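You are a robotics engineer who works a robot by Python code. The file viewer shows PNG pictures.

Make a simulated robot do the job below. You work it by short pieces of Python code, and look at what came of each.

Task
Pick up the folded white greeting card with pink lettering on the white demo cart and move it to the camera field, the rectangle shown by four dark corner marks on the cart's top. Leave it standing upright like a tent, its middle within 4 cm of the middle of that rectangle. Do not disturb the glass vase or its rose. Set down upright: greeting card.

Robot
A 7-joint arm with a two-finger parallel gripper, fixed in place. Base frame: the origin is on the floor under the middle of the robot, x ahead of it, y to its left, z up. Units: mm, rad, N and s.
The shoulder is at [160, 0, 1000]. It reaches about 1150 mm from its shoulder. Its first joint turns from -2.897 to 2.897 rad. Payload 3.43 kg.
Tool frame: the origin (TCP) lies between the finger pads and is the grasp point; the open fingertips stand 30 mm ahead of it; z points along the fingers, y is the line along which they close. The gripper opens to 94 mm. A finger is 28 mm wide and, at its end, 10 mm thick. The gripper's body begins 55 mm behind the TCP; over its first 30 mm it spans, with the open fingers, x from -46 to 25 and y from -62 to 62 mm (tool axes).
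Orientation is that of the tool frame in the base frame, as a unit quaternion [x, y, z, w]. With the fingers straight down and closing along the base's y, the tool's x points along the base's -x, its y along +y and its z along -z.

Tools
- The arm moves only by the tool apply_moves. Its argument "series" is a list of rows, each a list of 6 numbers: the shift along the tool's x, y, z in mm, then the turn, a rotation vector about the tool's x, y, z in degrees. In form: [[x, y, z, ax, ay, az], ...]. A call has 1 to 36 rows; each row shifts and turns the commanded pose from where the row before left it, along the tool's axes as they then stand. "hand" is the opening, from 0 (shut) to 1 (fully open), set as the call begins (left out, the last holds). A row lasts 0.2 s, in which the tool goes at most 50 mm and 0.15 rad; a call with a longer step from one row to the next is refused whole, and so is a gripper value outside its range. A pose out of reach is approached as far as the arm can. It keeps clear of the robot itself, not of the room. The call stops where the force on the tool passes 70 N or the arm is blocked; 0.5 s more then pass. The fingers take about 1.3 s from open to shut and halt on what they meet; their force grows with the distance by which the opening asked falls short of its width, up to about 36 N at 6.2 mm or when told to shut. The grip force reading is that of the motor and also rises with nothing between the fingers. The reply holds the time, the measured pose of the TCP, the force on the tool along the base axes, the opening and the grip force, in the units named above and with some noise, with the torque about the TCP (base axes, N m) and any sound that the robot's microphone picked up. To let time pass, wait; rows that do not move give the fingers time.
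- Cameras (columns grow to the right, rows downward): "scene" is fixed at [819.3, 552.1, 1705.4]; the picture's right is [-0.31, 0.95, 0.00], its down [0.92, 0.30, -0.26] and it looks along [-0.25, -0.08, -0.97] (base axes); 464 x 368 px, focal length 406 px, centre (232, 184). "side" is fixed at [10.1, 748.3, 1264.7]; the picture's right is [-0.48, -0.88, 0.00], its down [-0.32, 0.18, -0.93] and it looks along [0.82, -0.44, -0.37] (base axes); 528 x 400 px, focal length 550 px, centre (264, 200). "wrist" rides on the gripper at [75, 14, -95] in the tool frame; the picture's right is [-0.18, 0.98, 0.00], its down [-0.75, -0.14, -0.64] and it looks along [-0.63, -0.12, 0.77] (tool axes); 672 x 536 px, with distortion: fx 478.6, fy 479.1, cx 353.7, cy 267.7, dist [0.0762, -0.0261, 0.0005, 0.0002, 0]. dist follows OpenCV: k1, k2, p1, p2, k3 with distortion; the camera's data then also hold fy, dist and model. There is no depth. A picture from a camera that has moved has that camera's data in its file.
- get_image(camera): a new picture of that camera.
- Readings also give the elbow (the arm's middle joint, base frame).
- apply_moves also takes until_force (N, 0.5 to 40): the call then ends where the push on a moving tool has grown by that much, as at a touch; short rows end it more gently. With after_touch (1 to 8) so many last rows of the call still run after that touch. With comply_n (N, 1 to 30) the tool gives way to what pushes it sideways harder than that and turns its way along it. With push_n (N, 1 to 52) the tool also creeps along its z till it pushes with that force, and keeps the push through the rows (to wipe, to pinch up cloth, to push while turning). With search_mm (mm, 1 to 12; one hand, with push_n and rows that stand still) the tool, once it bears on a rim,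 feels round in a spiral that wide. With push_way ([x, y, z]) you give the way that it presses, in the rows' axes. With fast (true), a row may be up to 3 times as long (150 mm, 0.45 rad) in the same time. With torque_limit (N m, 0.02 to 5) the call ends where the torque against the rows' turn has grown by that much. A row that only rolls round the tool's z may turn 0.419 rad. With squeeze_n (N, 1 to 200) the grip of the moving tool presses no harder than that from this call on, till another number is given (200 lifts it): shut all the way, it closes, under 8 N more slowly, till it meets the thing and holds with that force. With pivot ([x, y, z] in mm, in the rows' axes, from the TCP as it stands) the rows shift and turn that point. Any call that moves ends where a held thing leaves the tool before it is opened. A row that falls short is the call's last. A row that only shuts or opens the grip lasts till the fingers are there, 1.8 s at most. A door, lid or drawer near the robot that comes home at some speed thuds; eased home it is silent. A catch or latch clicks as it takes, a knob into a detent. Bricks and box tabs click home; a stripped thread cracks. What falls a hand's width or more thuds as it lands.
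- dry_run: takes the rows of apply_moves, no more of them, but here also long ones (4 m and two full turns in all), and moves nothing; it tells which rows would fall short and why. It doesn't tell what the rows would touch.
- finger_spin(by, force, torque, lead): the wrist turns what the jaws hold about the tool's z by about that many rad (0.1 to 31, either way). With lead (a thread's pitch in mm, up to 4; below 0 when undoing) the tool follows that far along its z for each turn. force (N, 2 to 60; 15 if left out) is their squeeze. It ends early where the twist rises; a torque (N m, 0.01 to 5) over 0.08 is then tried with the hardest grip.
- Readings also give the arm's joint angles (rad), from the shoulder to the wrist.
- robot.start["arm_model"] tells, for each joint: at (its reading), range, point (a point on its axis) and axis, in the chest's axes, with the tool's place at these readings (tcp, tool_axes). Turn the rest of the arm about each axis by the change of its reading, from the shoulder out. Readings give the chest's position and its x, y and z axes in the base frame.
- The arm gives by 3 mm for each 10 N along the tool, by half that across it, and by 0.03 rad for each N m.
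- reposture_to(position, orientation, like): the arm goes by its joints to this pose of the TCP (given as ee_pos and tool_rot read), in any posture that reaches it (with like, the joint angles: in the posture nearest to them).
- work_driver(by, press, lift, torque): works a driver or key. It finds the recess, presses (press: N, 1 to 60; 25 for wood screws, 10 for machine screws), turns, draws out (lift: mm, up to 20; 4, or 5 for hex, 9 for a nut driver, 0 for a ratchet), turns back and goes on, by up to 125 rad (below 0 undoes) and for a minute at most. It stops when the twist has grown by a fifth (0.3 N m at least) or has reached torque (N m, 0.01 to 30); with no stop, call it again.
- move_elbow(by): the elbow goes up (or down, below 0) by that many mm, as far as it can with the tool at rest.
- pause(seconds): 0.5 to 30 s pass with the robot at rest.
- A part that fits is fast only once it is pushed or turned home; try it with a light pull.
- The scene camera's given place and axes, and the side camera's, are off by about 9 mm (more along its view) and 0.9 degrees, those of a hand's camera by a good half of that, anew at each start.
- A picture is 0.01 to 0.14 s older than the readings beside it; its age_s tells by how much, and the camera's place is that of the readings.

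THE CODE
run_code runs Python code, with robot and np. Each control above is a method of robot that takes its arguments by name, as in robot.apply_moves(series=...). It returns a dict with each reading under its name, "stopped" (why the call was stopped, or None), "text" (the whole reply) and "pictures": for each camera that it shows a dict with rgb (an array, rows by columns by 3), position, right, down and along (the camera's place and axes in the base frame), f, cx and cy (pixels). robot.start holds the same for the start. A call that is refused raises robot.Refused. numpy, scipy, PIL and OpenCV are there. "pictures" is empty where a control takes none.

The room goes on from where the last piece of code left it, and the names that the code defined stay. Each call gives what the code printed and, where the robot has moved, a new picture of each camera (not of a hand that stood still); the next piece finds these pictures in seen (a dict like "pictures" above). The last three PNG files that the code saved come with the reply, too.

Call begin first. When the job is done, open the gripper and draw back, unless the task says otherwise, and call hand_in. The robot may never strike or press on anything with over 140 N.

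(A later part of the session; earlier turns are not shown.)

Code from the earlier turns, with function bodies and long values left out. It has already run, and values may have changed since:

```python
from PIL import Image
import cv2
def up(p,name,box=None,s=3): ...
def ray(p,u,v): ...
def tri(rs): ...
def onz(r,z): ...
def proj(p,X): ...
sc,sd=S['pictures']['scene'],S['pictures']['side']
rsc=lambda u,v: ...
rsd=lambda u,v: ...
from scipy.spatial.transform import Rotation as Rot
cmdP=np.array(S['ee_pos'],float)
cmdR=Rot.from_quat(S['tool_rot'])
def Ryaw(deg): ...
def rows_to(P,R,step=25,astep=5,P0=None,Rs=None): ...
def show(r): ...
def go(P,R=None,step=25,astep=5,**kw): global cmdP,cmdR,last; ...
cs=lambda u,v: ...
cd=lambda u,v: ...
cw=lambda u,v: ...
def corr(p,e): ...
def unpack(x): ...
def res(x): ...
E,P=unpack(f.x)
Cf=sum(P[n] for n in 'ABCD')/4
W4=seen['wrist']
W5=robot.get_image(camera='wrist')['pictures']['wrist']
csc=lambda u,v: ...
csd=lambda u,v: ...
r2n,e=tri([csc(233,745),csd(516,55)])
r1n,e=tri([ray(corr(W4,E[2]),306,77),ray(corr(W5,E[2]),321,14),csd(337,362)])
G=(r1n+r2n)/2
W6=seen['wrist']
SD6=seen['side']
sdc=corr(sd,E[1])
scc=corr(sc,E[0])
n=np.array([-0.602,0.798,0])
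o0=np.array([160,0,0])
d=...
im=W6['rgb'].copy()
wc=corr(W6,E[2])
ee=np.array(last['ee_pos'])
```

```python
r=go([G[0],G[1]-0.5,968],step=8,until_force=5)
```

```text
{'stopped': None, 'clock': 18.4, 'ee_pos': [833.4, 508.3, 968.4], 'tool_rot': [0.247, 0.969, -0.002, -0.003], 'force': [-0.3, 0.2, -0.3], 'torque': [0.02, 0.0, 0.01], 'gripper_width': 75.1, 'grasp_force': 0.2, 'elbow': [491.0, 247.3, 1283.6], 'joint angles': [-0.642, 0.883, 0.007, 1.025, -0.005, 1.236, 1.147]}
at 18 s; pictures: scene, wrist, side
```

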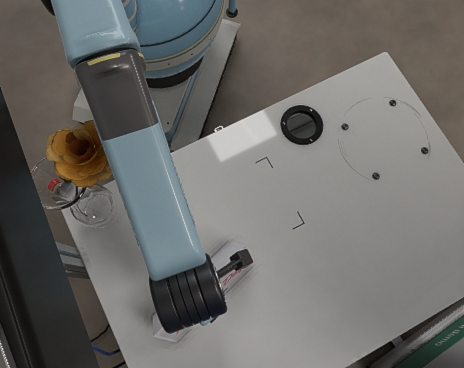

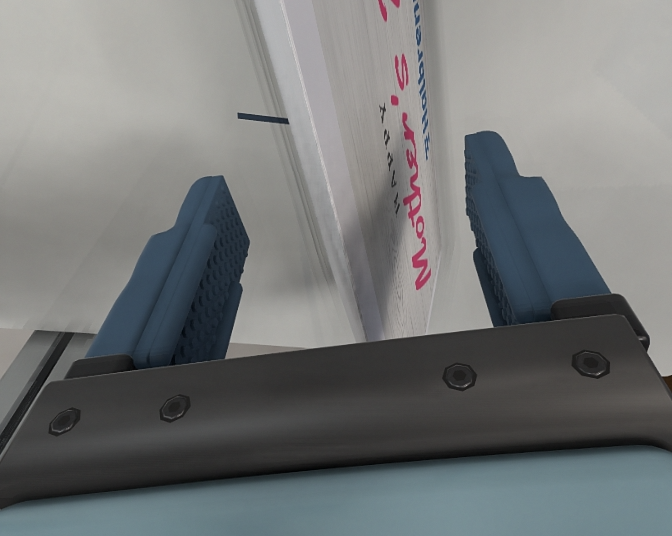

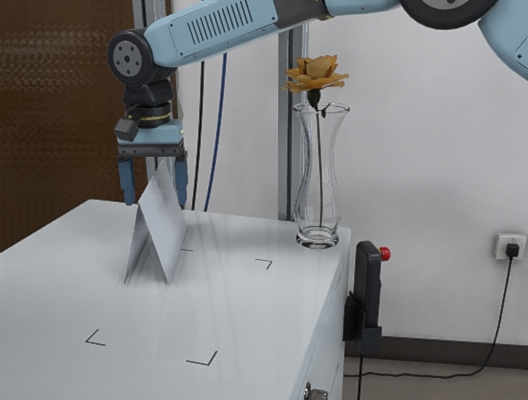

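```python
r=robot.apply_moves(series=[[0]*6]*2,hand=0.32,squeeze_n=3); show(r)
r=robot.apply_moves(series=[[0]*6]*6,hand=0.0,squeeze_n=3); print(r['text'])
```

```text
{'stopped': None, 'clock': 21.8, 'ee_pos': [832.6, 506.5, 969.3], 'tool_rot': [0.246, 0.969, 0.001, 0.0], 'force': [-0.4, 0.0, 0.7], 'torque': [-0.01, -0.04, 0.0], 'gripper_width': 29.2, 'grasp_force': 0.1, 'elbow': [487.8, 247.3, 1283.9], 'joint angles': [-0.642, 0.88, 0.007, 1.031, -0.005, 1.229, 1.147]}
clock: 24.4
ee_pos: [832.9, 506.9, 971.3]
tool_rot: [0.246, 0.969, -0.001, -0.002]
force: [0.4, -0.5, 0.5]
mean force: [-0.07, 0.13, 0.29]
torque: [-0.06, -0.02, 0.01]
gripper_width: 5.4
grasp_force: 5.2
joint angles: [-0.642, 0.883, 0.007, 1.026, -0.003, 1.236, 1.147]
elbow: [489.5, 246.8, 1284.1]
joints allow a turn about the tool's z of: [2.094, -4.538]
chest position: [161.1, -0.6, 998.3]
chest axes: [[1.0, 0.0, -0.0007], [0.0, 1.0, -0.0001], [0.0007, 0.0001, 1.0]]
at 24 s; pictures: scene, wrist, side
```

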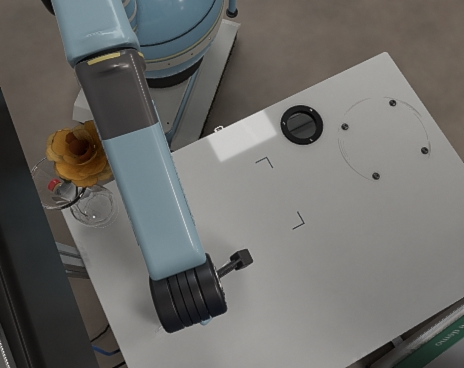

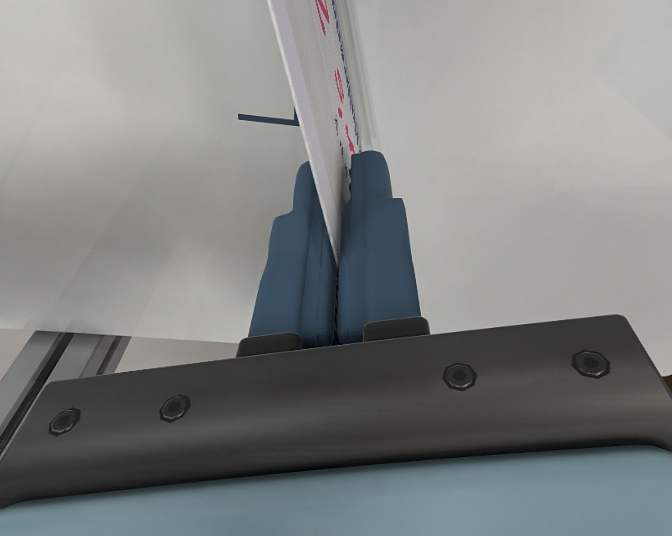

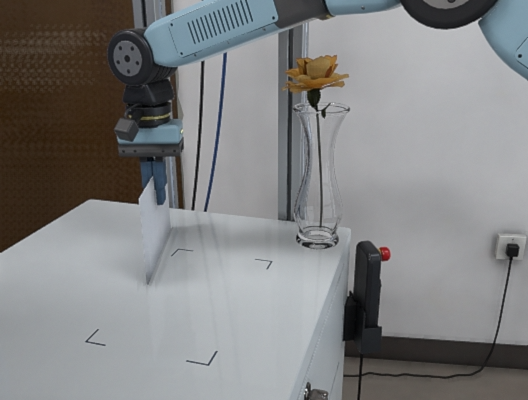

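```python
SD7=seen['side']; W7=seen['wrist']
up(SD7,'a.png',(90,150,230,310),6)
r=robot.apply_moves(series=[[0]*6]*4,hand=12/94); print(r['text'])
SD8=robot.get_image(camera='side')['pictures']['side']
up(SD8,'b.png',(90,150,230,310),6)
```

```text
clock: 25.6
ee_pos: [833.4, 506.7, 971.0]
tool_rot: [0.246, 0.969, 0.0, -0.003]
force: [0.8, -0.4, 0.2]
mean force: [-0.07, -0.05, -0.18]
torque: [-0.01, 0.0, -0.02]
gripper_width: 12.4
grasp_force: 0.0
joint angles: [-0.642, 0.883, 0.007, 1.025, -0.003, 1.236, 1.145]
elbow: [489.5, 246.8, 1284.1]
joints allow a turn about the tool's z of: [2.094, -4.538]
chest position: [161.1, -0.6, 998.3]
chest axes: [[1.0, 0.0, -0.0007], [0.0, 1.0, -0.0001], [0.0007, 0.0001, 1.0]]
at 26 s; pictures: scene, wrist, side, a.png, b.png
```

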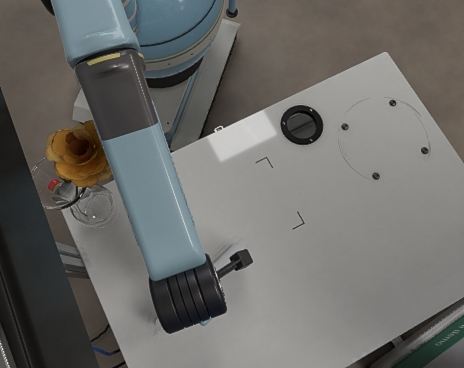

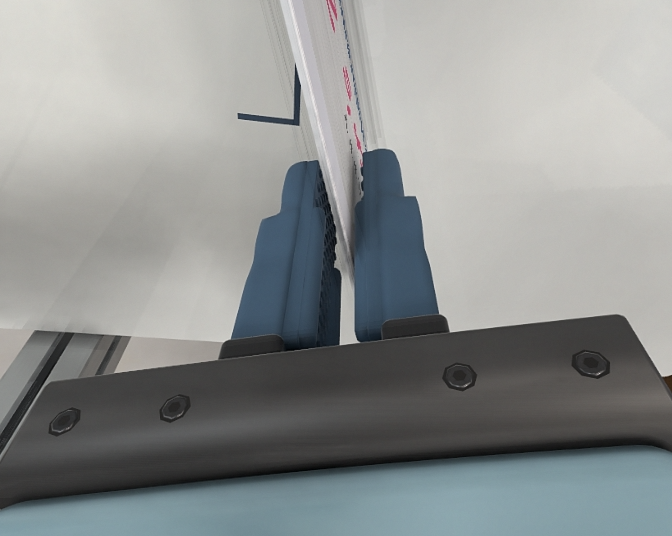

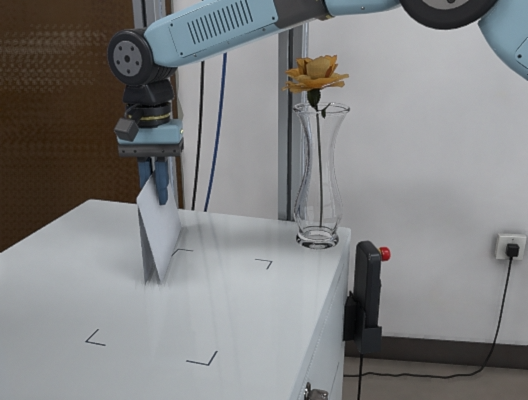

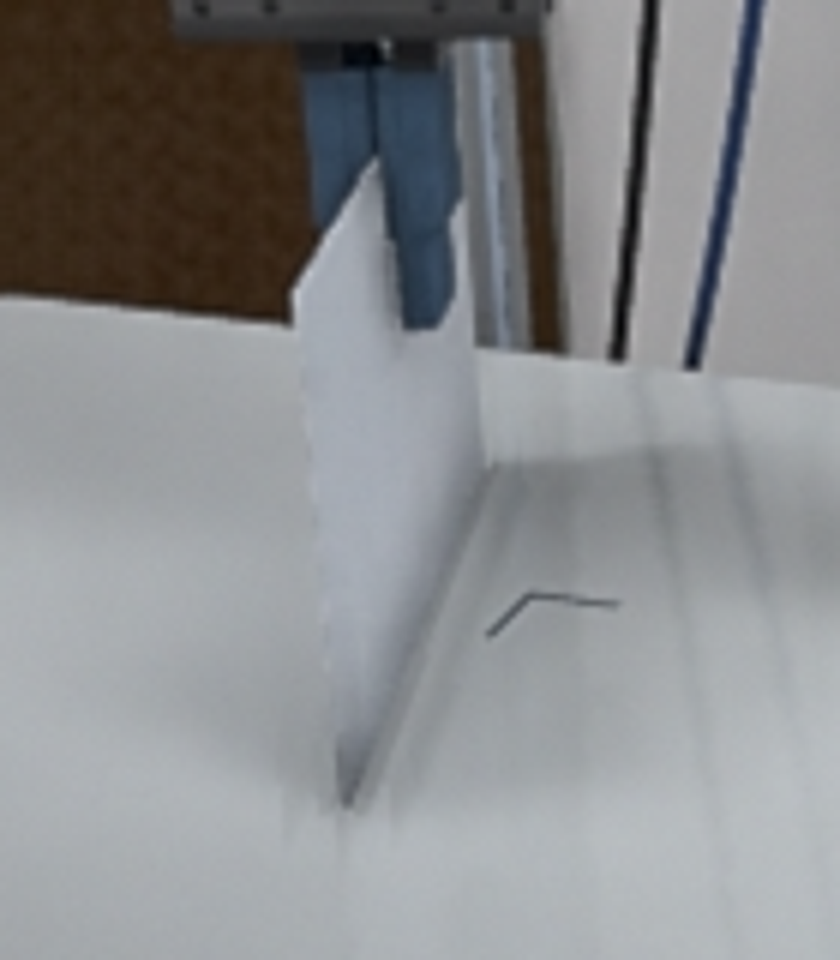

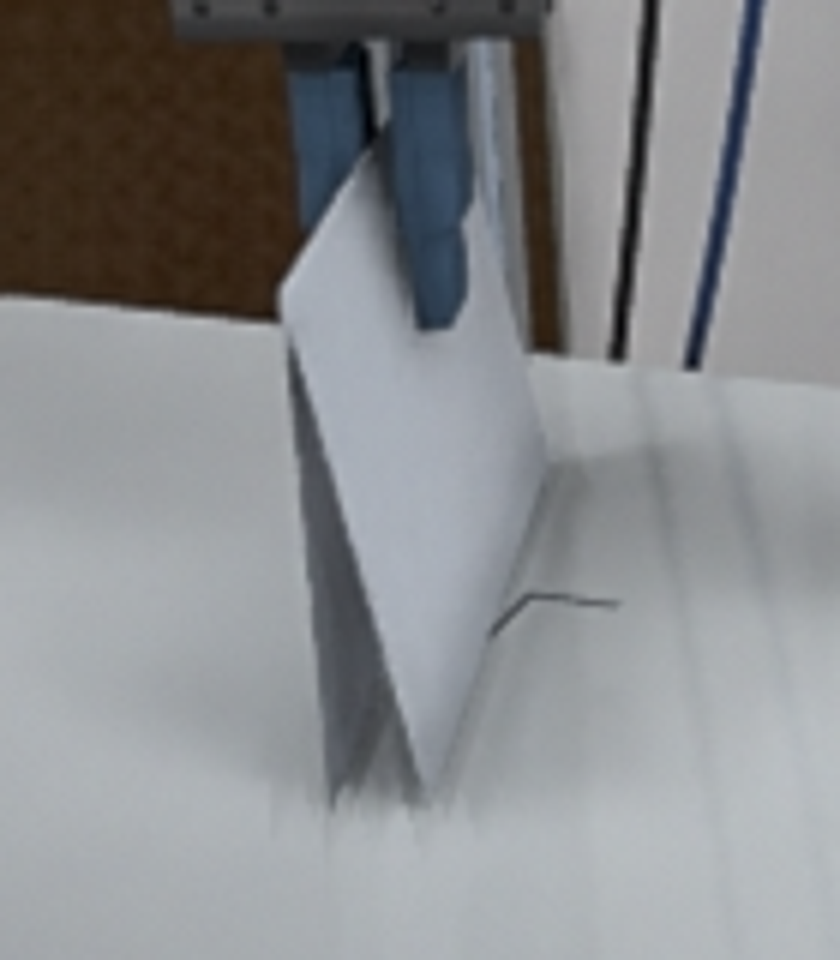

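```python
ims=[]
for w in (17,22,28):
    r=robot.apply_moves(series=[[0]*6]*3,hand=w/94); show(r)
    p=robot.get_image(camera='side')['pictures']['side']; ims.append(p['rgb'][150:310,100:210])
Image.fromarray(np.hstack(ims)).resize((330*5,800),Image.BICUBIC).save('a.png')
```

```text
{'stopped': None, 'clock': 26.6, 'ee_pos': [832.9, 506.4, 970.9], 'tool_rot': [0.246, 0.969, 0.001, 0.0], 'force': [0.4, 0.3, -0.1], 'torque': [-0.02, 0.02, 0.0], 'gripper_width': 17.3, 'grasp_force': 0.1, 'elbow': [488.3, 246.3, 1285.2], 'joint angles': [-0.642, 0.878, 0.007, 1.035, -0.005, 1.223, 1.147]}
{'stopped': None, 'clock': 27.6, 'ee_pos': [831.6, 507.3, 969.3], 'tool_rot': [0.246, 0.969, 0.001, 0.0], 'force': [-0.1, -0.1, -0.8], 'torque': [-0.02, -0.05, 0.01], 'gripper_width': 22.4, 'grasp_force': 0.1, 'elbow': [488.9, 244.0, 1286.1], 'joint angles': [-0.642, 0.878, 0.007, 1.037, -0.005, 1.223, 1.147]}
{'stopped': None, 'clock': 28.6, 'ee_pos': [833.9, 507.7, 969.6], 'tool_rot': [0.246, 0.969, 0.001, 0.0], 'force': [-0.1, 0.5, 0.8], 'torque': [0.03, 0.03, 0.01], 'gripper_width': 28.4, 'grasp_force': 0.1, 'elbow': [488.9, 246.9, 1285.6], 'joint angles': [-0.642, 0.88, 0.007, 1.033, -0.003, 1.225, 1.145]}
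at 29 s; pictures: scene, wrist, side, a.png
```

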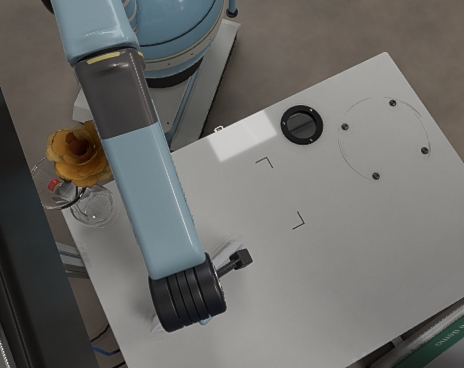

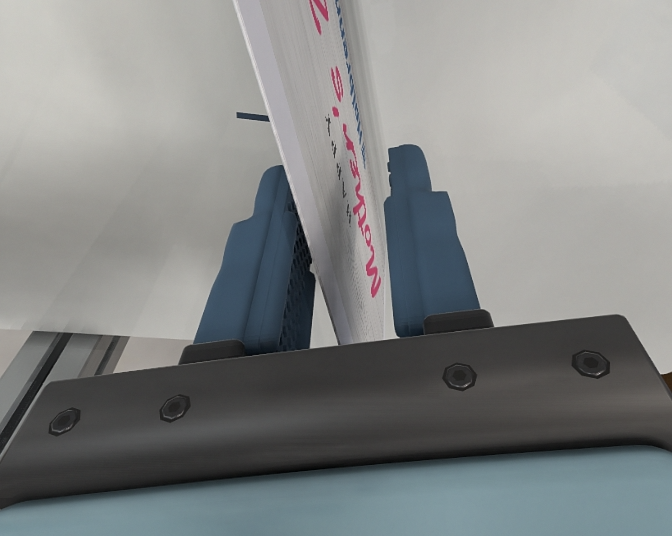

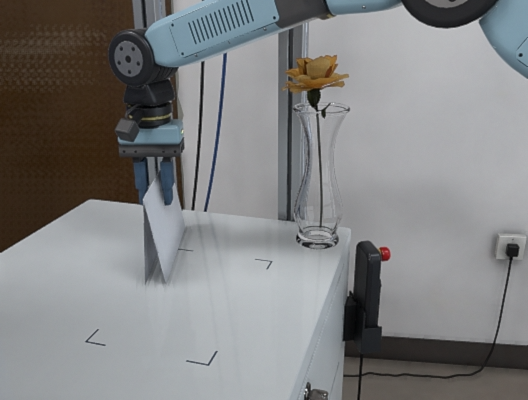

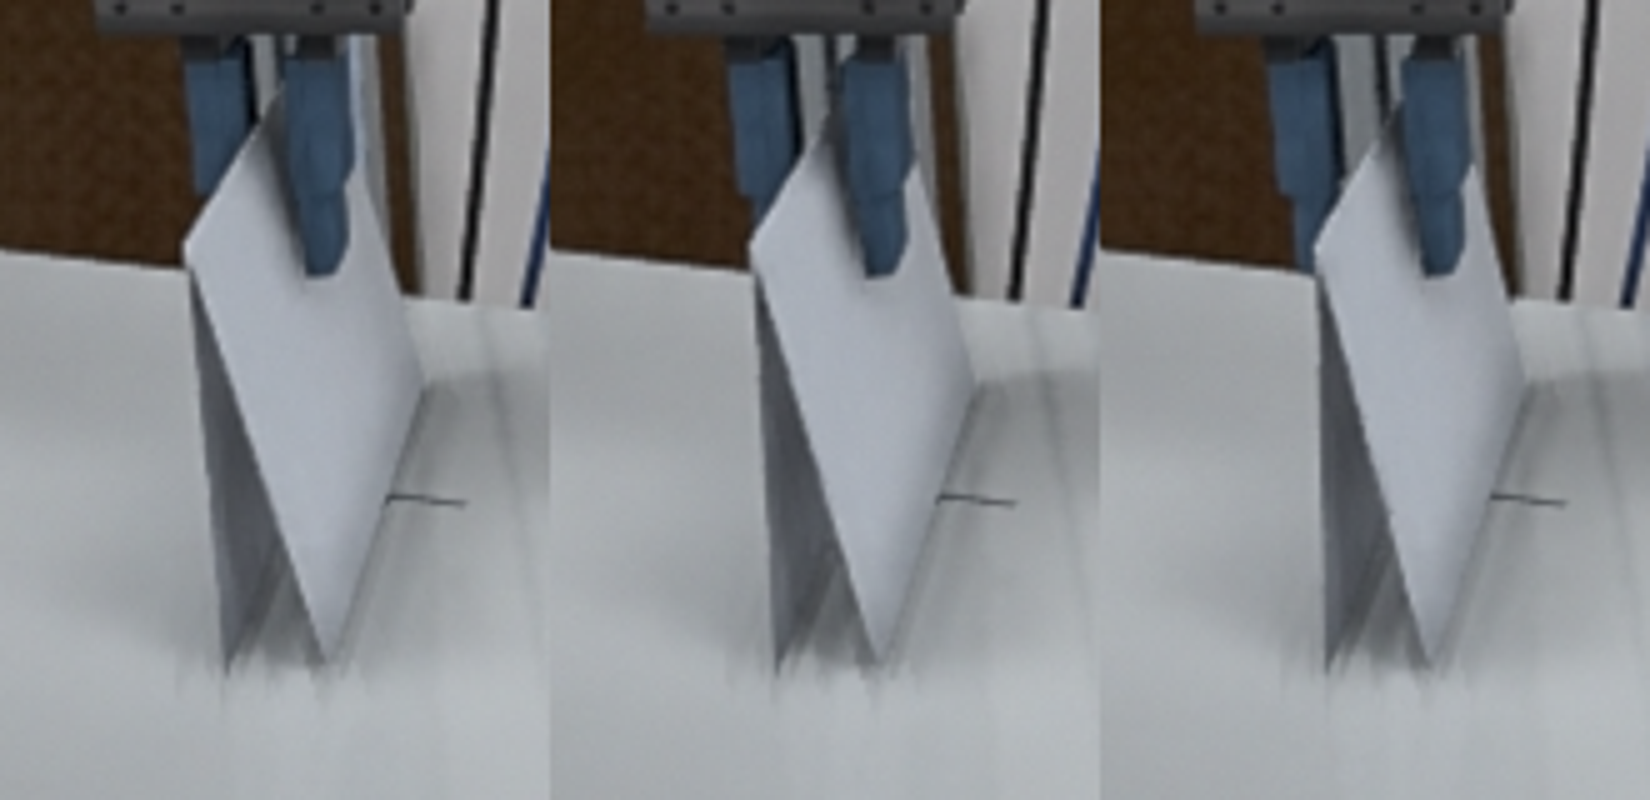

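```python
ims=[]
for w in (34,40,48):
    r=robot.apply_moves(series=[[0]*6]*3,hand=w/94); show(r)
    p=robot.get_image(camera='side')['pictures']['side']; ims.append(p['rgb'][150:310,110:200])
robot.pause(seconds=5)
p=robot.get_image(camera='side')['pictures']['side']; ims.append(p['rgb'][150:310,110:200])
Image.fromarray(np.hstack(ims)).resize((360*5,800),Image.BICUBIC).save('a.png')
```

```text
{'stopped': None, 'clock': 29.6, 'ee_pos': [833.2, 507.0, 971.4], 'tool_rot': [0.246, 0.969, 0.001, -0.001], 'force': [0.1, -0.2, 0.2], 'torque': [0.01, 0.04, 0.02], 'gripper_width': 34.6, 'grasp_force': 0.1, 'elbow': [487.3, 246.5, 1283.5], 'joint angles': [-0.642, 0.878, 0.007, 1.033, -0.003, 1.227, 1.145]}
{'stopped': None, 'clock': 30.6, 'ee_pos': [834.4, 508.2, 970.4], 'tool_rot': [0.246, 0.969, 0.001, -0.001], 'force': [-0.3, 0.0, -0.7], 'torque': [-0.03, -0.02, -0.01], 'gripper_width': 40.5, 'grasp_force': 0.1, 'elbow': [488.9, 249.3, 1282.5], 'joint angles': [-0.642, 0.881, 0.007, 1.03, -0.003, 1.229, 1.147]}
{'stopped': None, 'clock': 31.8, 'ee_pos': [834.1, 508.0, 970.3], 'tool_rot': [0.246, 0.969, 0.001, -0.001], 'force': [0.2, 0.0, -0.6], 'torque': [0.01, -0.01, 0.0], 'gripper_width': 48.3, 'grasp_force': 0.0, 'elbow': [488.9, 249.3, 1282.5], 'joint angles': [-0.642, 0.88, 0.007, 1.031, -0.003, 1.229, 1.145]}
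at 37 s; pictures: scene, wrist, side, a.png
```

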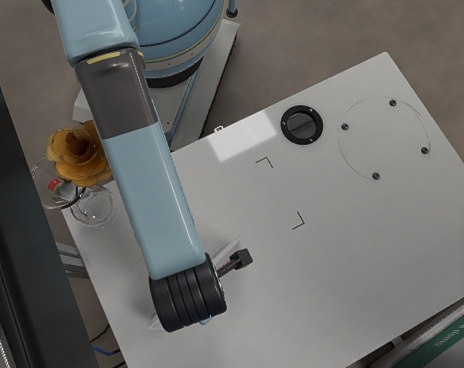

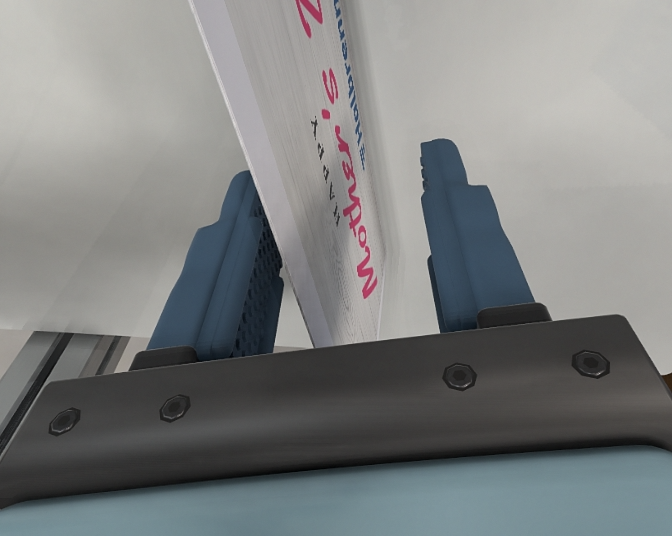

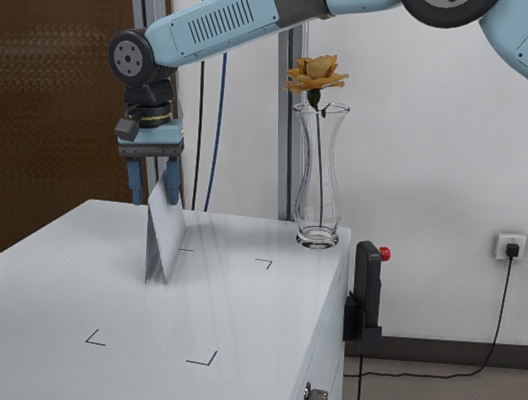

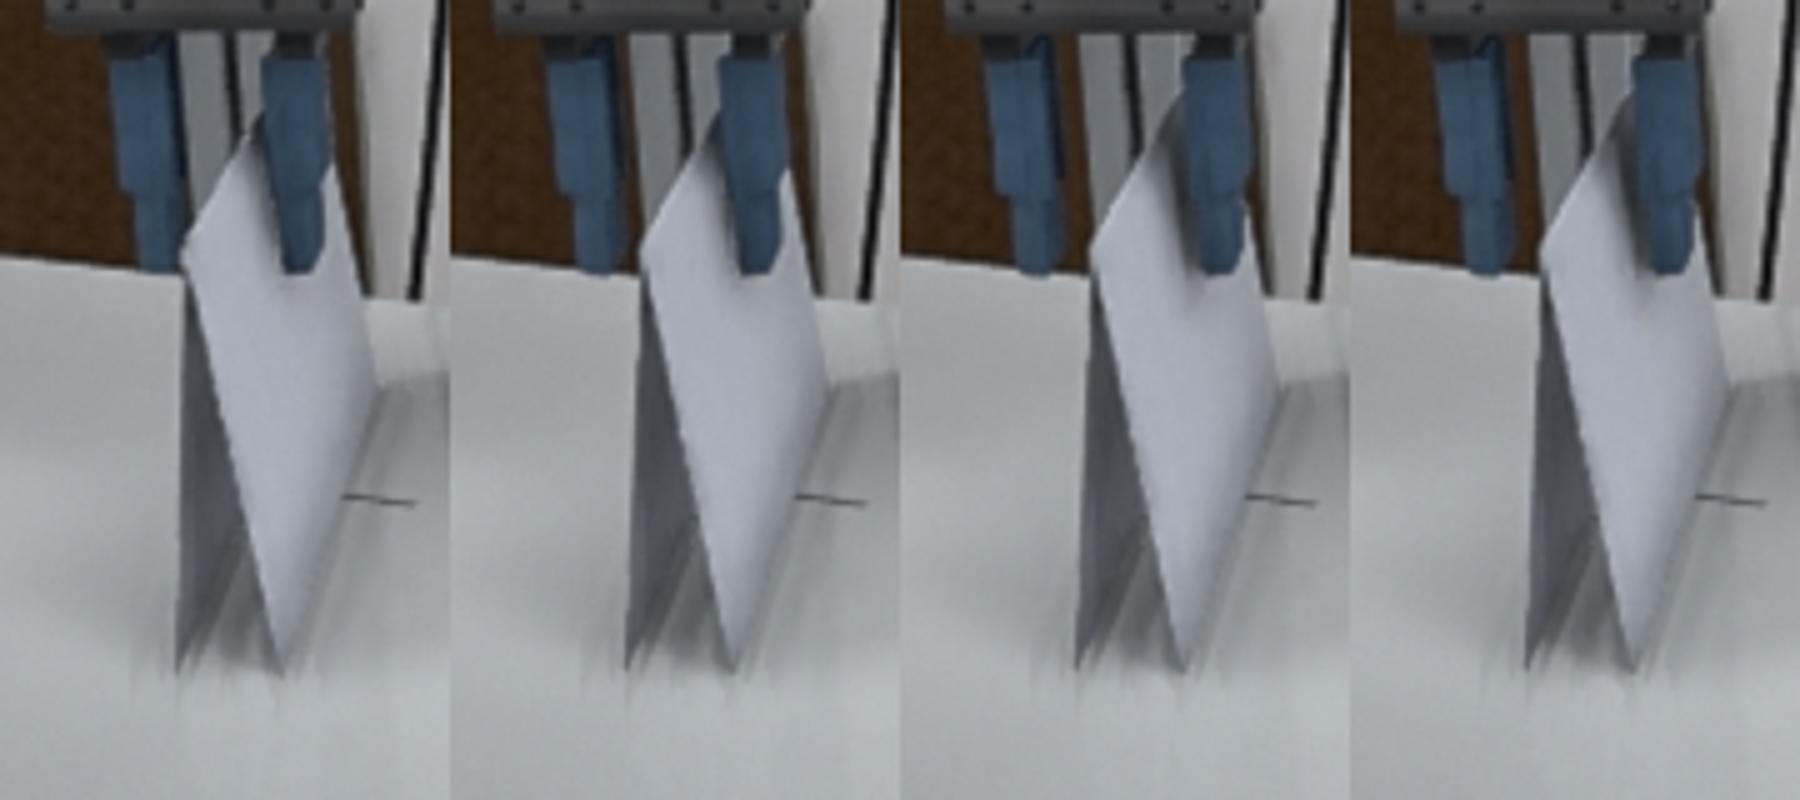

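```python
W9=robot.get_image(camera='wrist')['pictures']['wrist']; rr=robot.pause(seconds=0.5); show(rr)
wc=corr(W9,E[2])
a=onz(ray(wc,190,0),978.8); b=onz(ray(wc,315,346),978.8); c=onz(ray(wc,247,168),978.8)
print(a,b,c,np.degrees(np.arctan2(*(b-a)[1::-1])))
ee=np.array(rr['ee_pos']); Rm=Rot.from_quat(rr['tool_rot'])
print([Rm.inv().apply(q-ee) for q in (a,c,b)])
# side camera: ridge near end, feet
g=lambda u,v:ray(sdc,110+(u-1350)/5-.5,150+v/5-.5)
print(onz(g(1541,245),978.8),onz(g(1527,670),837.5),onz(g(1636,672),837.5))
up(W9,'a.png',None,2)
```

```text
{'stopped': None, 'clock': 37.3, 'ee_pos': [834.1, 508.0, 970.3], 'tool_rot': [0.246, 0.969, 0.001, -0.001], 'force': [-0.2, 0.4, -0.5], 'torque': [-0.01, 0.01, 0.0], 'gripper_width': 48.3, 'grasp_force': 0.2, 'elbow': [488.9, 249.3, 1282.5], 'joint angles': [-0.642, 0.88, 0.007, 1.031, -0.003, 1.229, 1.145]}
[772.2 523.7 978.8] [847.8 482.2 978.8] [798.1 508.5 978.8] -28.80031765406057
[array([ 61.9, -15.7,  -8.4]), array([ 31.9, -16.7,  -8.4]), array([-24.3, -16.1,  -8.6])]
[734.  544.8 978.8] [744.6 557.1 837.5] [727.4 528.1 837.5]
at 37 s; pictures: scene, wrist, side, a.png
```

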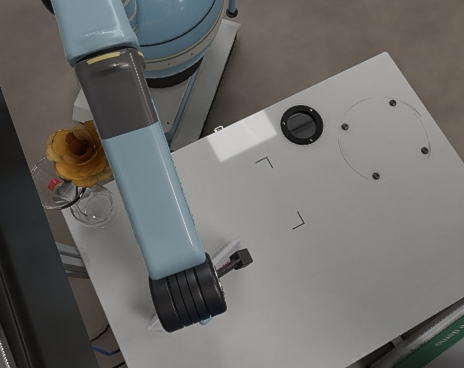

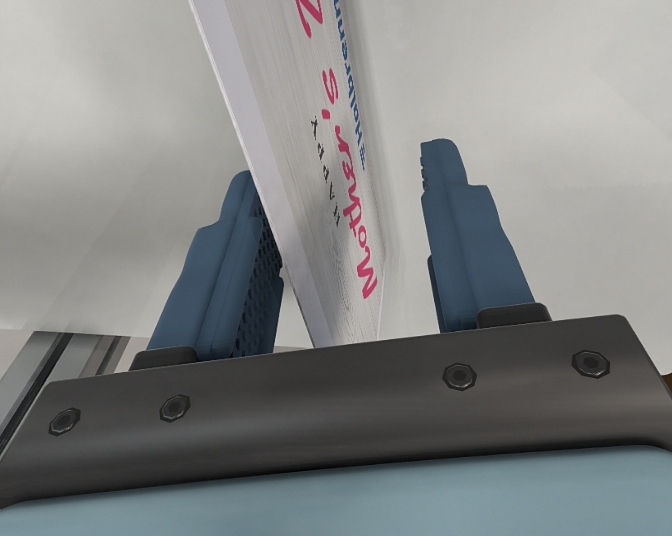

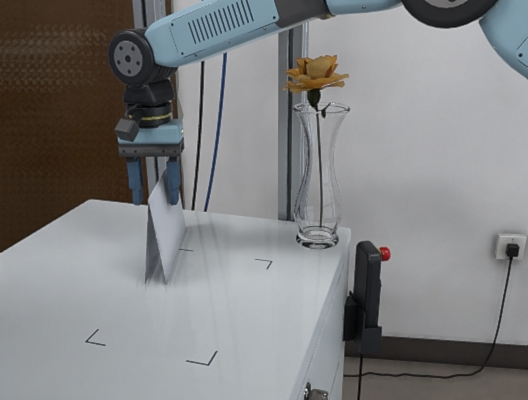

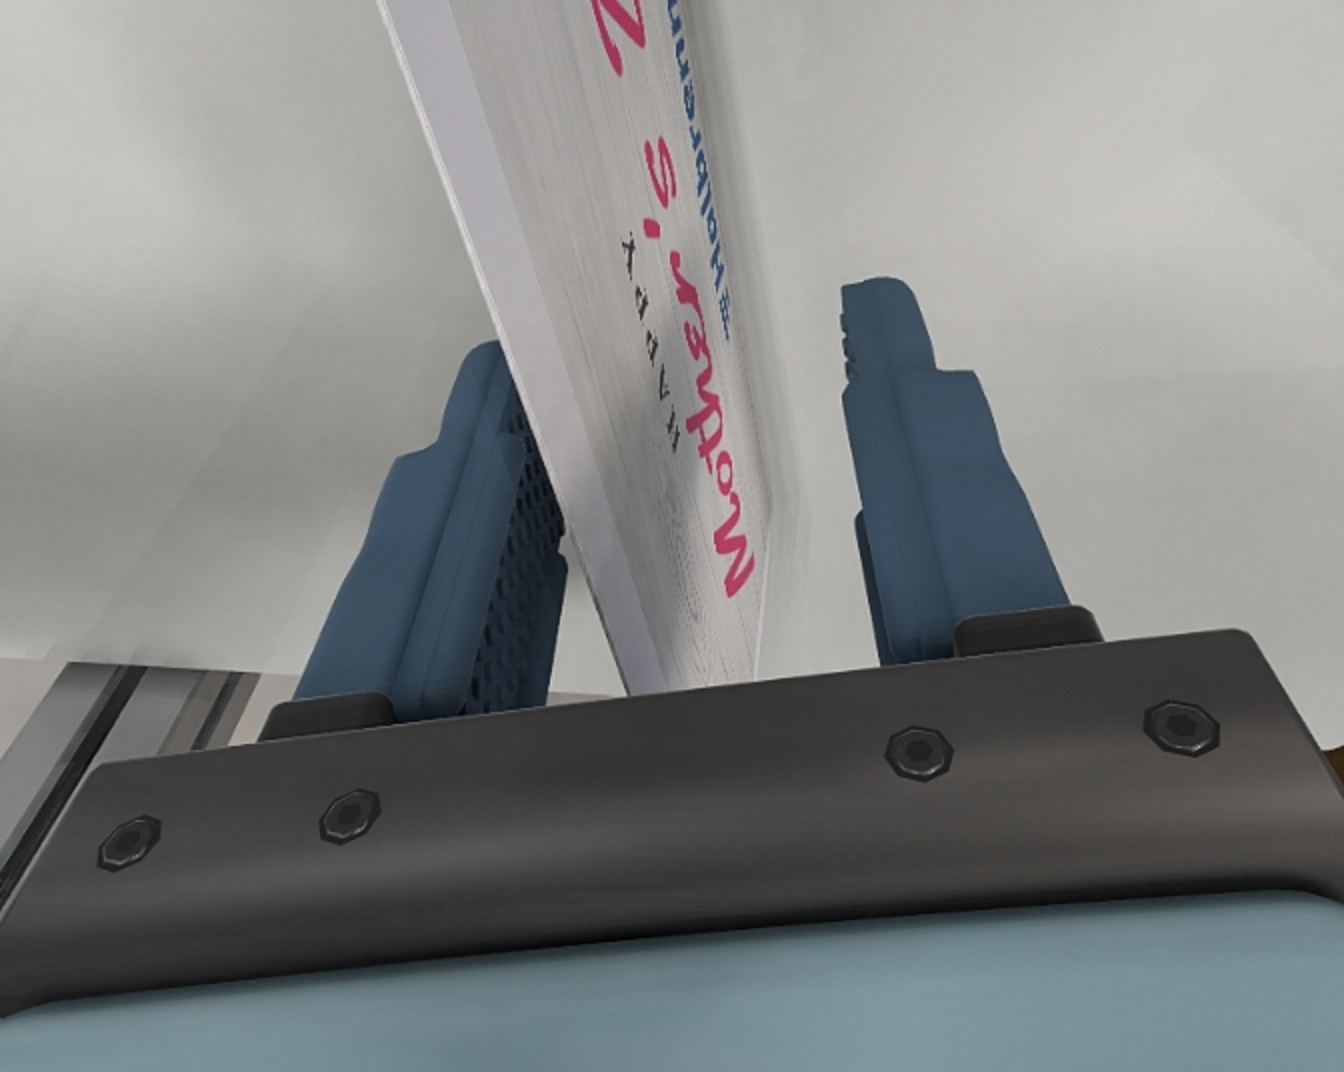

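```python
r=go(cmdP+cmdR.apply([0,-15,0]),step=5)
r=robot.apply_moves(series=[[0]*6]*6,hand=0.0,squeeze_n=3); show(r)
Zg=r['ee_pos'][2]; cmdZg=cmdP[2]
r=go(cmdP+[0,0,30],step=6)
```

```text
{'stopped': None, 'clock': 38.3, 'ee_pos': [825.7, 493.9, 971.4], 'tool_rot': [0.246, 0.969, 0.001, -0.001], 'force': [0.5, 1.0, 0.4], 'torque': [0.01, -0.01, -0.03], 'gripper_width': 48.3, 'grasp_force': 0.1, 'elbow': [483.5, 239.2, 1297.5], 'joint angles': [-0.634, 0.846, 0.007, 1.098, -0.003, 1.196, 1.138]}
{'stopped': None, 'clock': 42.6, 'ee_pos': [825.5, 493.7, 971.2], 'tool_rot': [0.246, 0.969, 0.0, -0.002], 'force': [0.2, -0.4, 0.5], 'torque': [-0.01, -0.04, 0.03], 'gripper_width': 5.2, 'grasp_force': 5.6, 'elbow': [483.5, 239.2, 1297.5], 'joint angles': [-0.634, 0.846, 0.007, 1.098, -0.002, 1.197, 1.136]}
{'stopped': None, 'clock': 44.0, 'ee_pos': [825.2, 492.0, 1000.1], 'tool_rot': [0.246, 0.969, 0.0, -0.002], 'force': [-0.7, -0.1, 0.0], 'torque': [0.05, 0.03, -0.05], 'gripper_width': 5.2, 'grasp_force': 5.1, 'elbow': [478.3, 233.6, 1302.7], 'joint angles': [-0.634, 0.827, 0.007, 1.068, 0.0, 1.248, 1.134]}
at 44 s; pictures: scene, wrist, side
```

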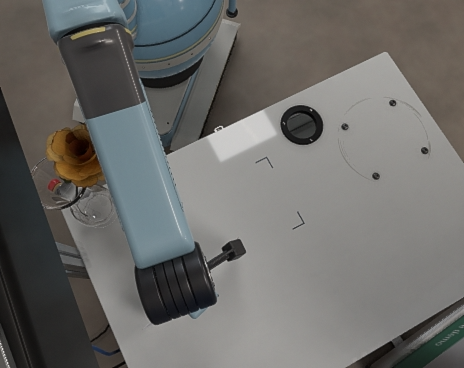

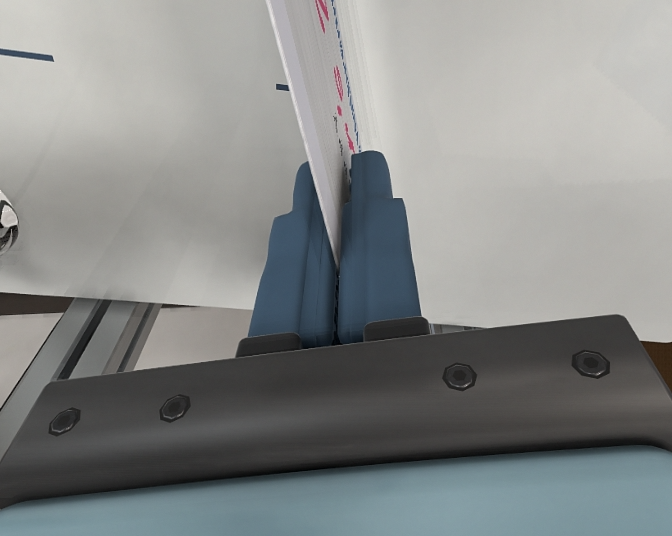

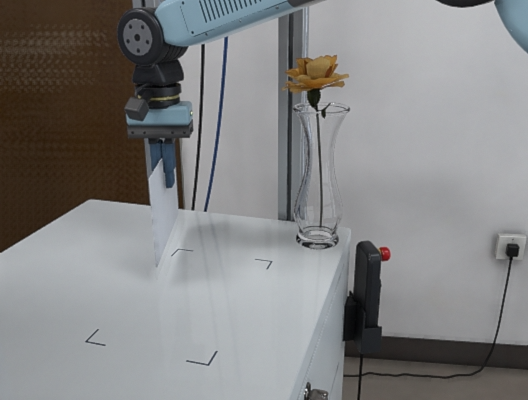

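```python
ty=cmdR.apply([0,1,0])
T=Cf+8*ty
r=go([T[0],T[1],cmdP[2]],step=12)
r=go([T[0],T[1],980],step=5)
r=robot.pause(seconds=0.5); print(r['text'])
```

```text
{'stopped': None, 'clock': 47.1, 'ee_pos': [680.7, 517.6, 998.9], 'tool_rot': [0.246, 0.969, 0.0, -0.002], 'force': [0.5, 0.2, 0.0], 'torque': [0.01, -0.03, 0.0], 'gripper_width': 5.2, 'grasp_force': 5.3, 'elbow': [393.4, 226.6, 1378.1], 'joint angles': [-0.775, 0.62, 0.012, 1.452, -0.003, 1.07, 1.283]}
{'stopped': None, 'clock': 48.3, 'ee_pos': [680.2, 516.7, 981.7], 'tool_rot': [0.246, 0.969, 0.0, -0.002], 'force': [-0.4, -0.3, -0.2], 'torque': [0.01, -0.01, 0.0], 'gripper_width': 5.2, 'grasp_force': 4.6, 'elbow': [396.2, 231.4, 1377.6], 'joint angles': [-0.775, 0.635, 0.01, 1.466, -0.003, 1.038, 1.283]}
clock: 48.8
ee_pos: [680.3, 516.6, 981.8]
tool_rot: [0.246, 0.969, 0.0, -0.002]
force: [-0.4, -0.3, -0.5]
mean force: [0.07, -0.31, -0.52]
torque: [0.0, 0.04, -0.02]
gripper_width: 5.2
grasp_force: 4.9
joint angles: [-0.775, 0.635, 0.01, 1.466, -0.003, 1.038, 1.283]
elbow: [396.2, 231.4, 1377.6]
chest position: [161.0, -0.6, 998.3]
chest axes: [[1.0, 0.0, -0.0006], [0.0, 1.0, -0.0001], [0.0006, 0.0001, 1.0]]
at 49 s; pictures: scene, wrist, side
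```

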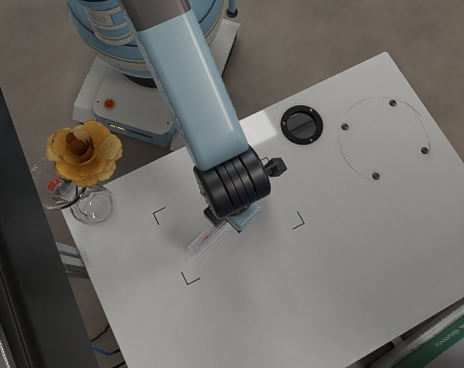

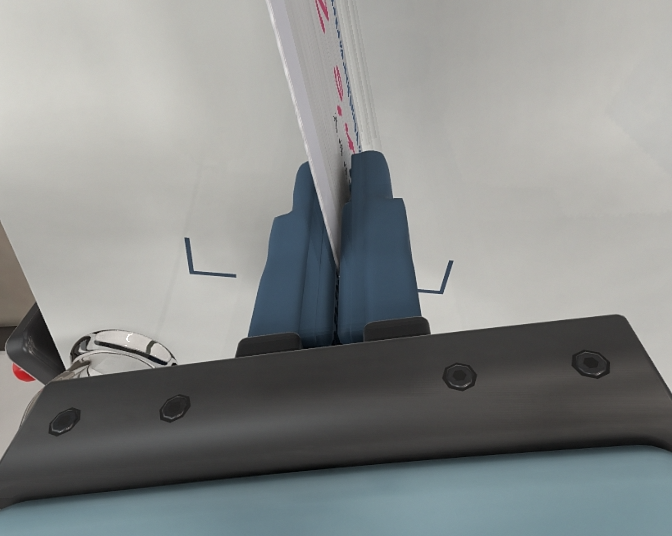

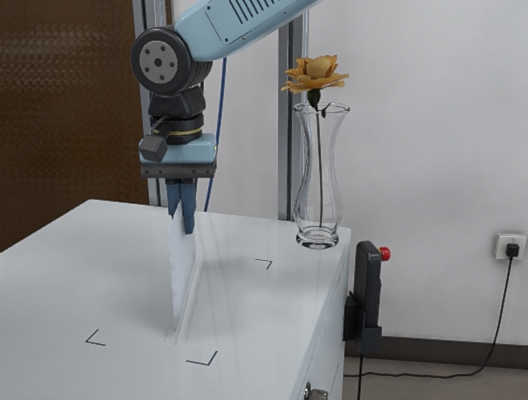

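```python
r=go([T[0],T[1],970.0],step=2,until_force=2.5)
ims=[]
def snap(box=(130,170,230,350)):
    p=robot.get_image(camera='side')['pictures']['side']; ims.append(p['rgb'][box[1]:box[3],box[0]:box[2]]); return p
snap()
for w in (12,18,26):
    r=robot.apply_moves(series=[[0]*6]*4,hand=w/94); show(r); snap()
Image.fromarray(np.hstack(ims)).resize((400*4,720),Image.BICUBIC).save('a.png')
```

```text
{'stopped': None, 'clock': 50.3, 'ee_pos': [678.7, 518.0, 970.2], 'tool_rot': [0.246, 0.969, 0.0, -0.002], 'force': [-0.1, 0.0, 0.0], 'torque': [-0.06, 0.01, 0.04], 'gripper_width': 5.2, 'grasp_force': 5.3, 'elbow': [397.8, 234.7, 1371.2], 'joint angles': [-0.777, 0.646, 0.01, 1.477, -0.003, 1.018, 1.285]}
{'stopped': None, 'clock': 51.4, 'ee_pos': [678.8, 517.6, 970.6], 'tool_rot': [0.246, 0.969, 0.0, -0.003], 'force': [0.5, 0.3, 0.4], 'torque': [0.0, -0.05, 0.02], 'gripper_width': 12.0, 'grasp_force': 0.1, 'elbow': [399.2, 233.2, 1371.6], 'joint angles': [-0.775, 0.646, 0.012, 1.477, -0.002, 1.019, 1.283]}
{'stopped': None, 'clock': 52.6, 'ee_pos': [679.4, 516.9, 969.8], 'tool_rot': [0.246, 0.969, 0.0, -0.003], 'force': [0.3, -0.1, -0.4], 'torque': [0.0, -0.02, 0.03], 'gripper_width': 18.2, 'grasp_force': 0.1, 'elbow': [397.9, 232.9, 1372.0], 'joint angles': [-0.775, 0.648, 0.012, 1.475, -0.002, 1.021, 1.283]}
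{'stopped': None, 'clock': 53.8, 'ee_pos': [678.6, 518.6, 971.3], 'tool_rot': [0.246, 0.969, 0.001, -0.003], 'force': [0.4, -0.4, 0.6], 'torque': [-0.02, 0.02, -0.01], 'gripper_width': 26.1, 'grasp_force': 0.1, 'elbow': [397.1, 236.1, 1372.5], 'joint angles': [-0.775, 0.648, 0.012, 1.473, -0.002, 1.023, 1.285]}
at 54 s; pictures: scene, wrist, side, a.png
```

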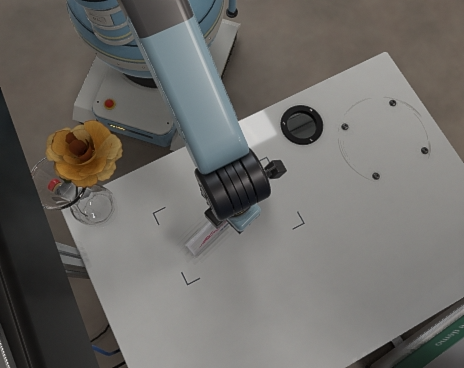

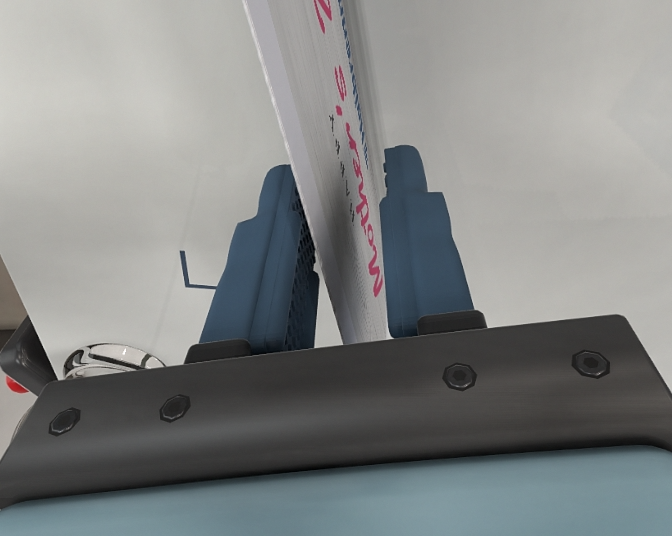

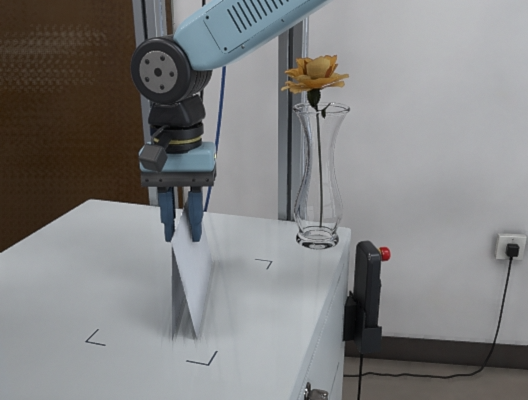

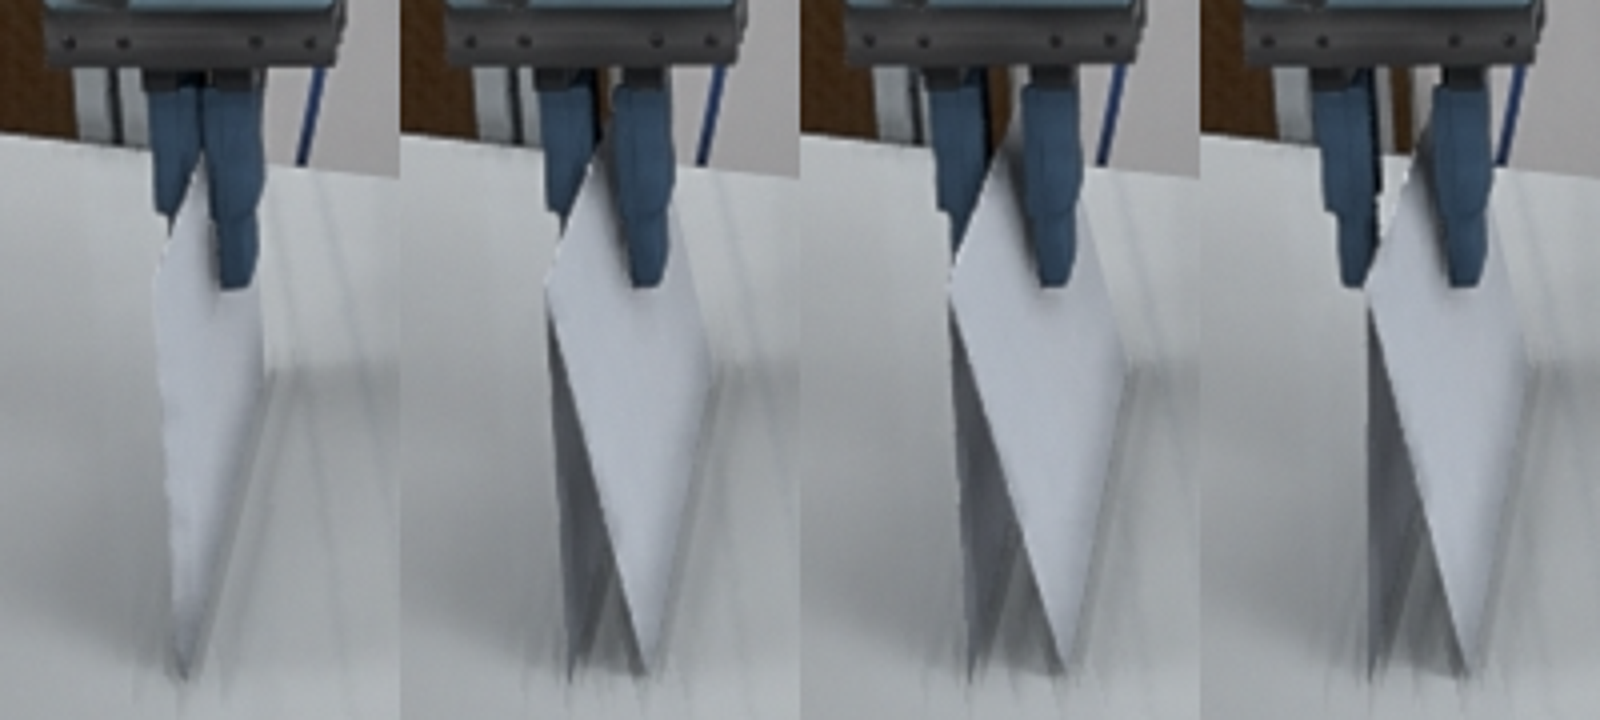

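```python
ims=[]
for w in (33,40,48,75):
    r=robot.apply_moves(series=[[0]*6]*3,hand=w/94); snap()
show(r)
Image.fromarray(np.hstack(ims)).resize((400*4,720),Image.BICUBIC).save('a.png')
r=go([T[0],T[1],1050],step=10)
u=np.array([np.cos(np.radians(-28.6)),np.sin(np.radians(-28.6)),0])
q=Cf-u*170-ty*8
r=go([q[0],q[1],1050],step=20)
```

```text
{'stopped': None, 'clock': 58.2, 'ee_pos': [678.7, 518.3, 971.3], 'tool_rot': [0.247, 0.969, -0.001, 0.001], 'force': [0.4, -1.1, -0.5], 'torque': [0.0, 0.0, -0.04], 'gripper_width': 75.2, 'grasp_force': 0.1, 'elbow': [396.3, 233.9, 1369.1], 'joint angles': [-0.78, 0.646, 0.009, 1.477, -0.007, 1.018, 1.288]}
{'stopped': None, 'clock': 60.4, 'ee_pos': [679.4, 517.2, 1052.1], 'tool_rot': [0.247, 0.969, -0.001, 0.001], 'force': [0.1, -0.9, -0.3], 'torque': [-0.02, 0.01, 0.0], 'gripper_width': 75.2, 'grasp_force': 0.1, 'elbow': [381.4, 217.1, 1393.3], 'joint angles': [-0.78, 0.581, 0.007, 1.393, -0.005, 1.166, 1.286]}
{'stopped': None, 'clock': 63.1, 'ee_pos': [523.3, 584.2, 1052.1], 'tool_rot': [0.247, 0.969, -0.001, 0.001], 'force': [-0.3, 0.2, 0.1], 'torque': [0.0, -0.01, 0.02], 'gripper_width': 75.2, 'grasp_force': 0.1, 'elbow': [309.8, 231.5, 1418.9], 'joint angles': [-0.99, 0.494, 0.037, 1.543, -0.021, 1.105, 1.531]}
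at 63 s; pictures: scene, wrist, side, a.png
```

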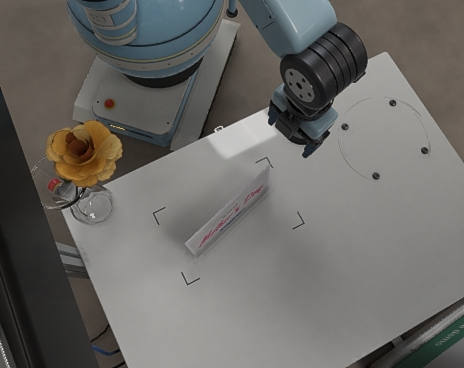

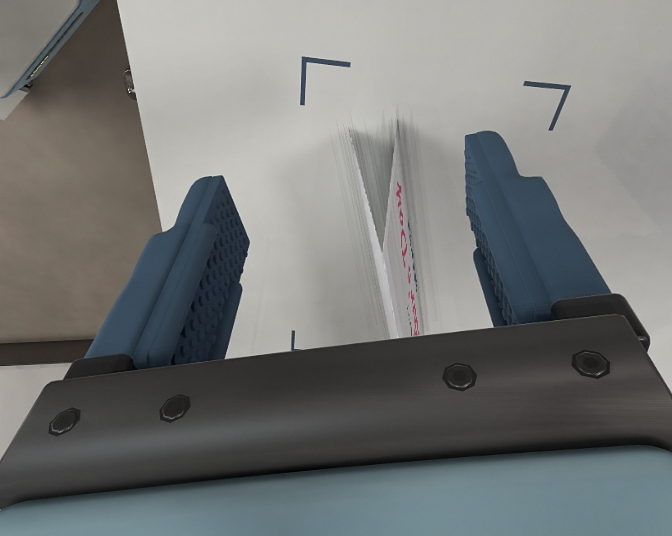

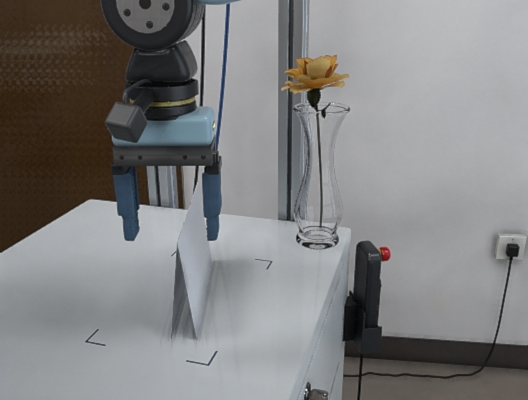

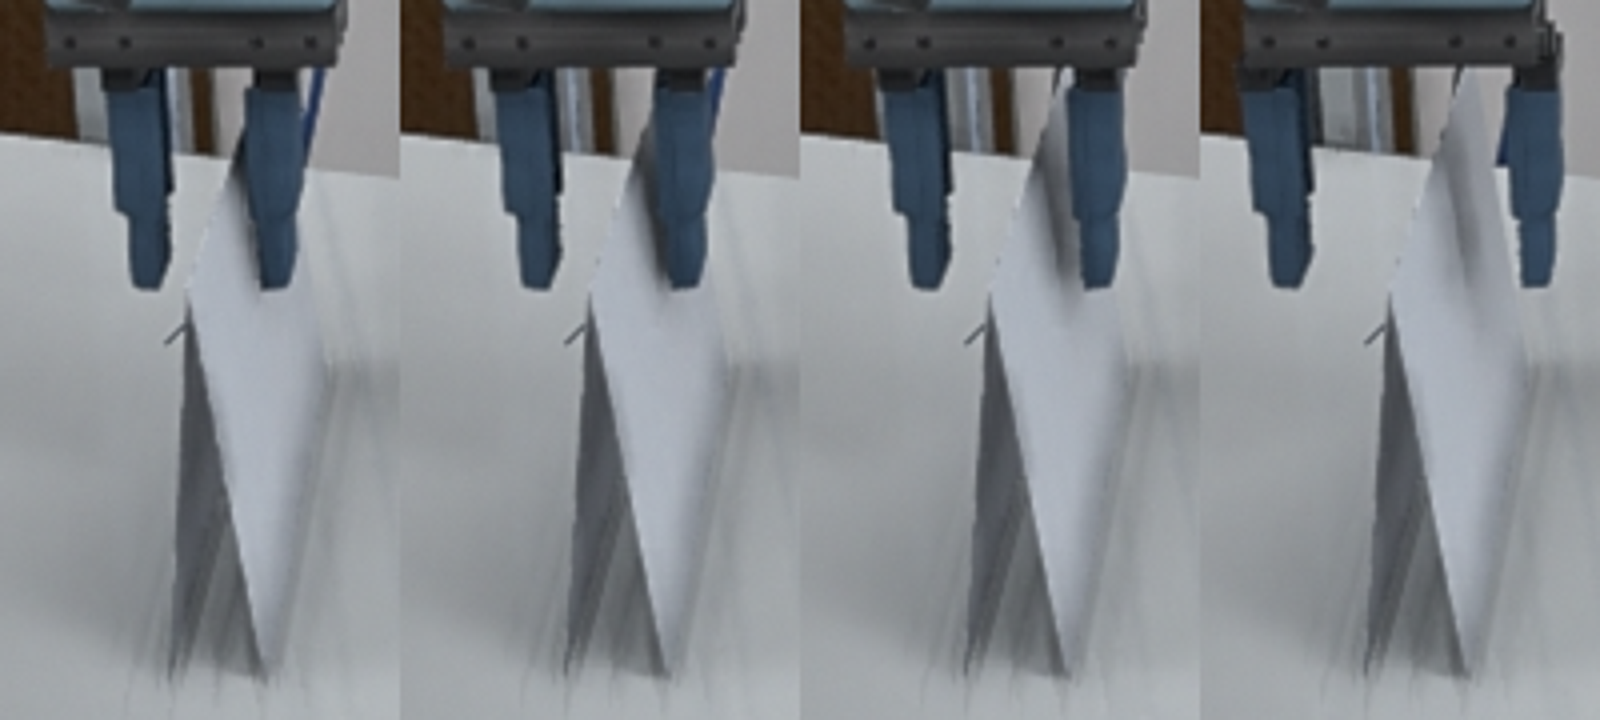

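```python
WA=seen['wrist']; SDA=seen['side']; SCA=seen['scene']
up(WA,'a.png',(290,40,450,280),5)
up(SCA,'b.png',(140,140,320,300),6)
up(SDA,'c.png',(130,170,250,370),5)
```

```text
at 63 s; pictures: a.png, b.png, c.png
```

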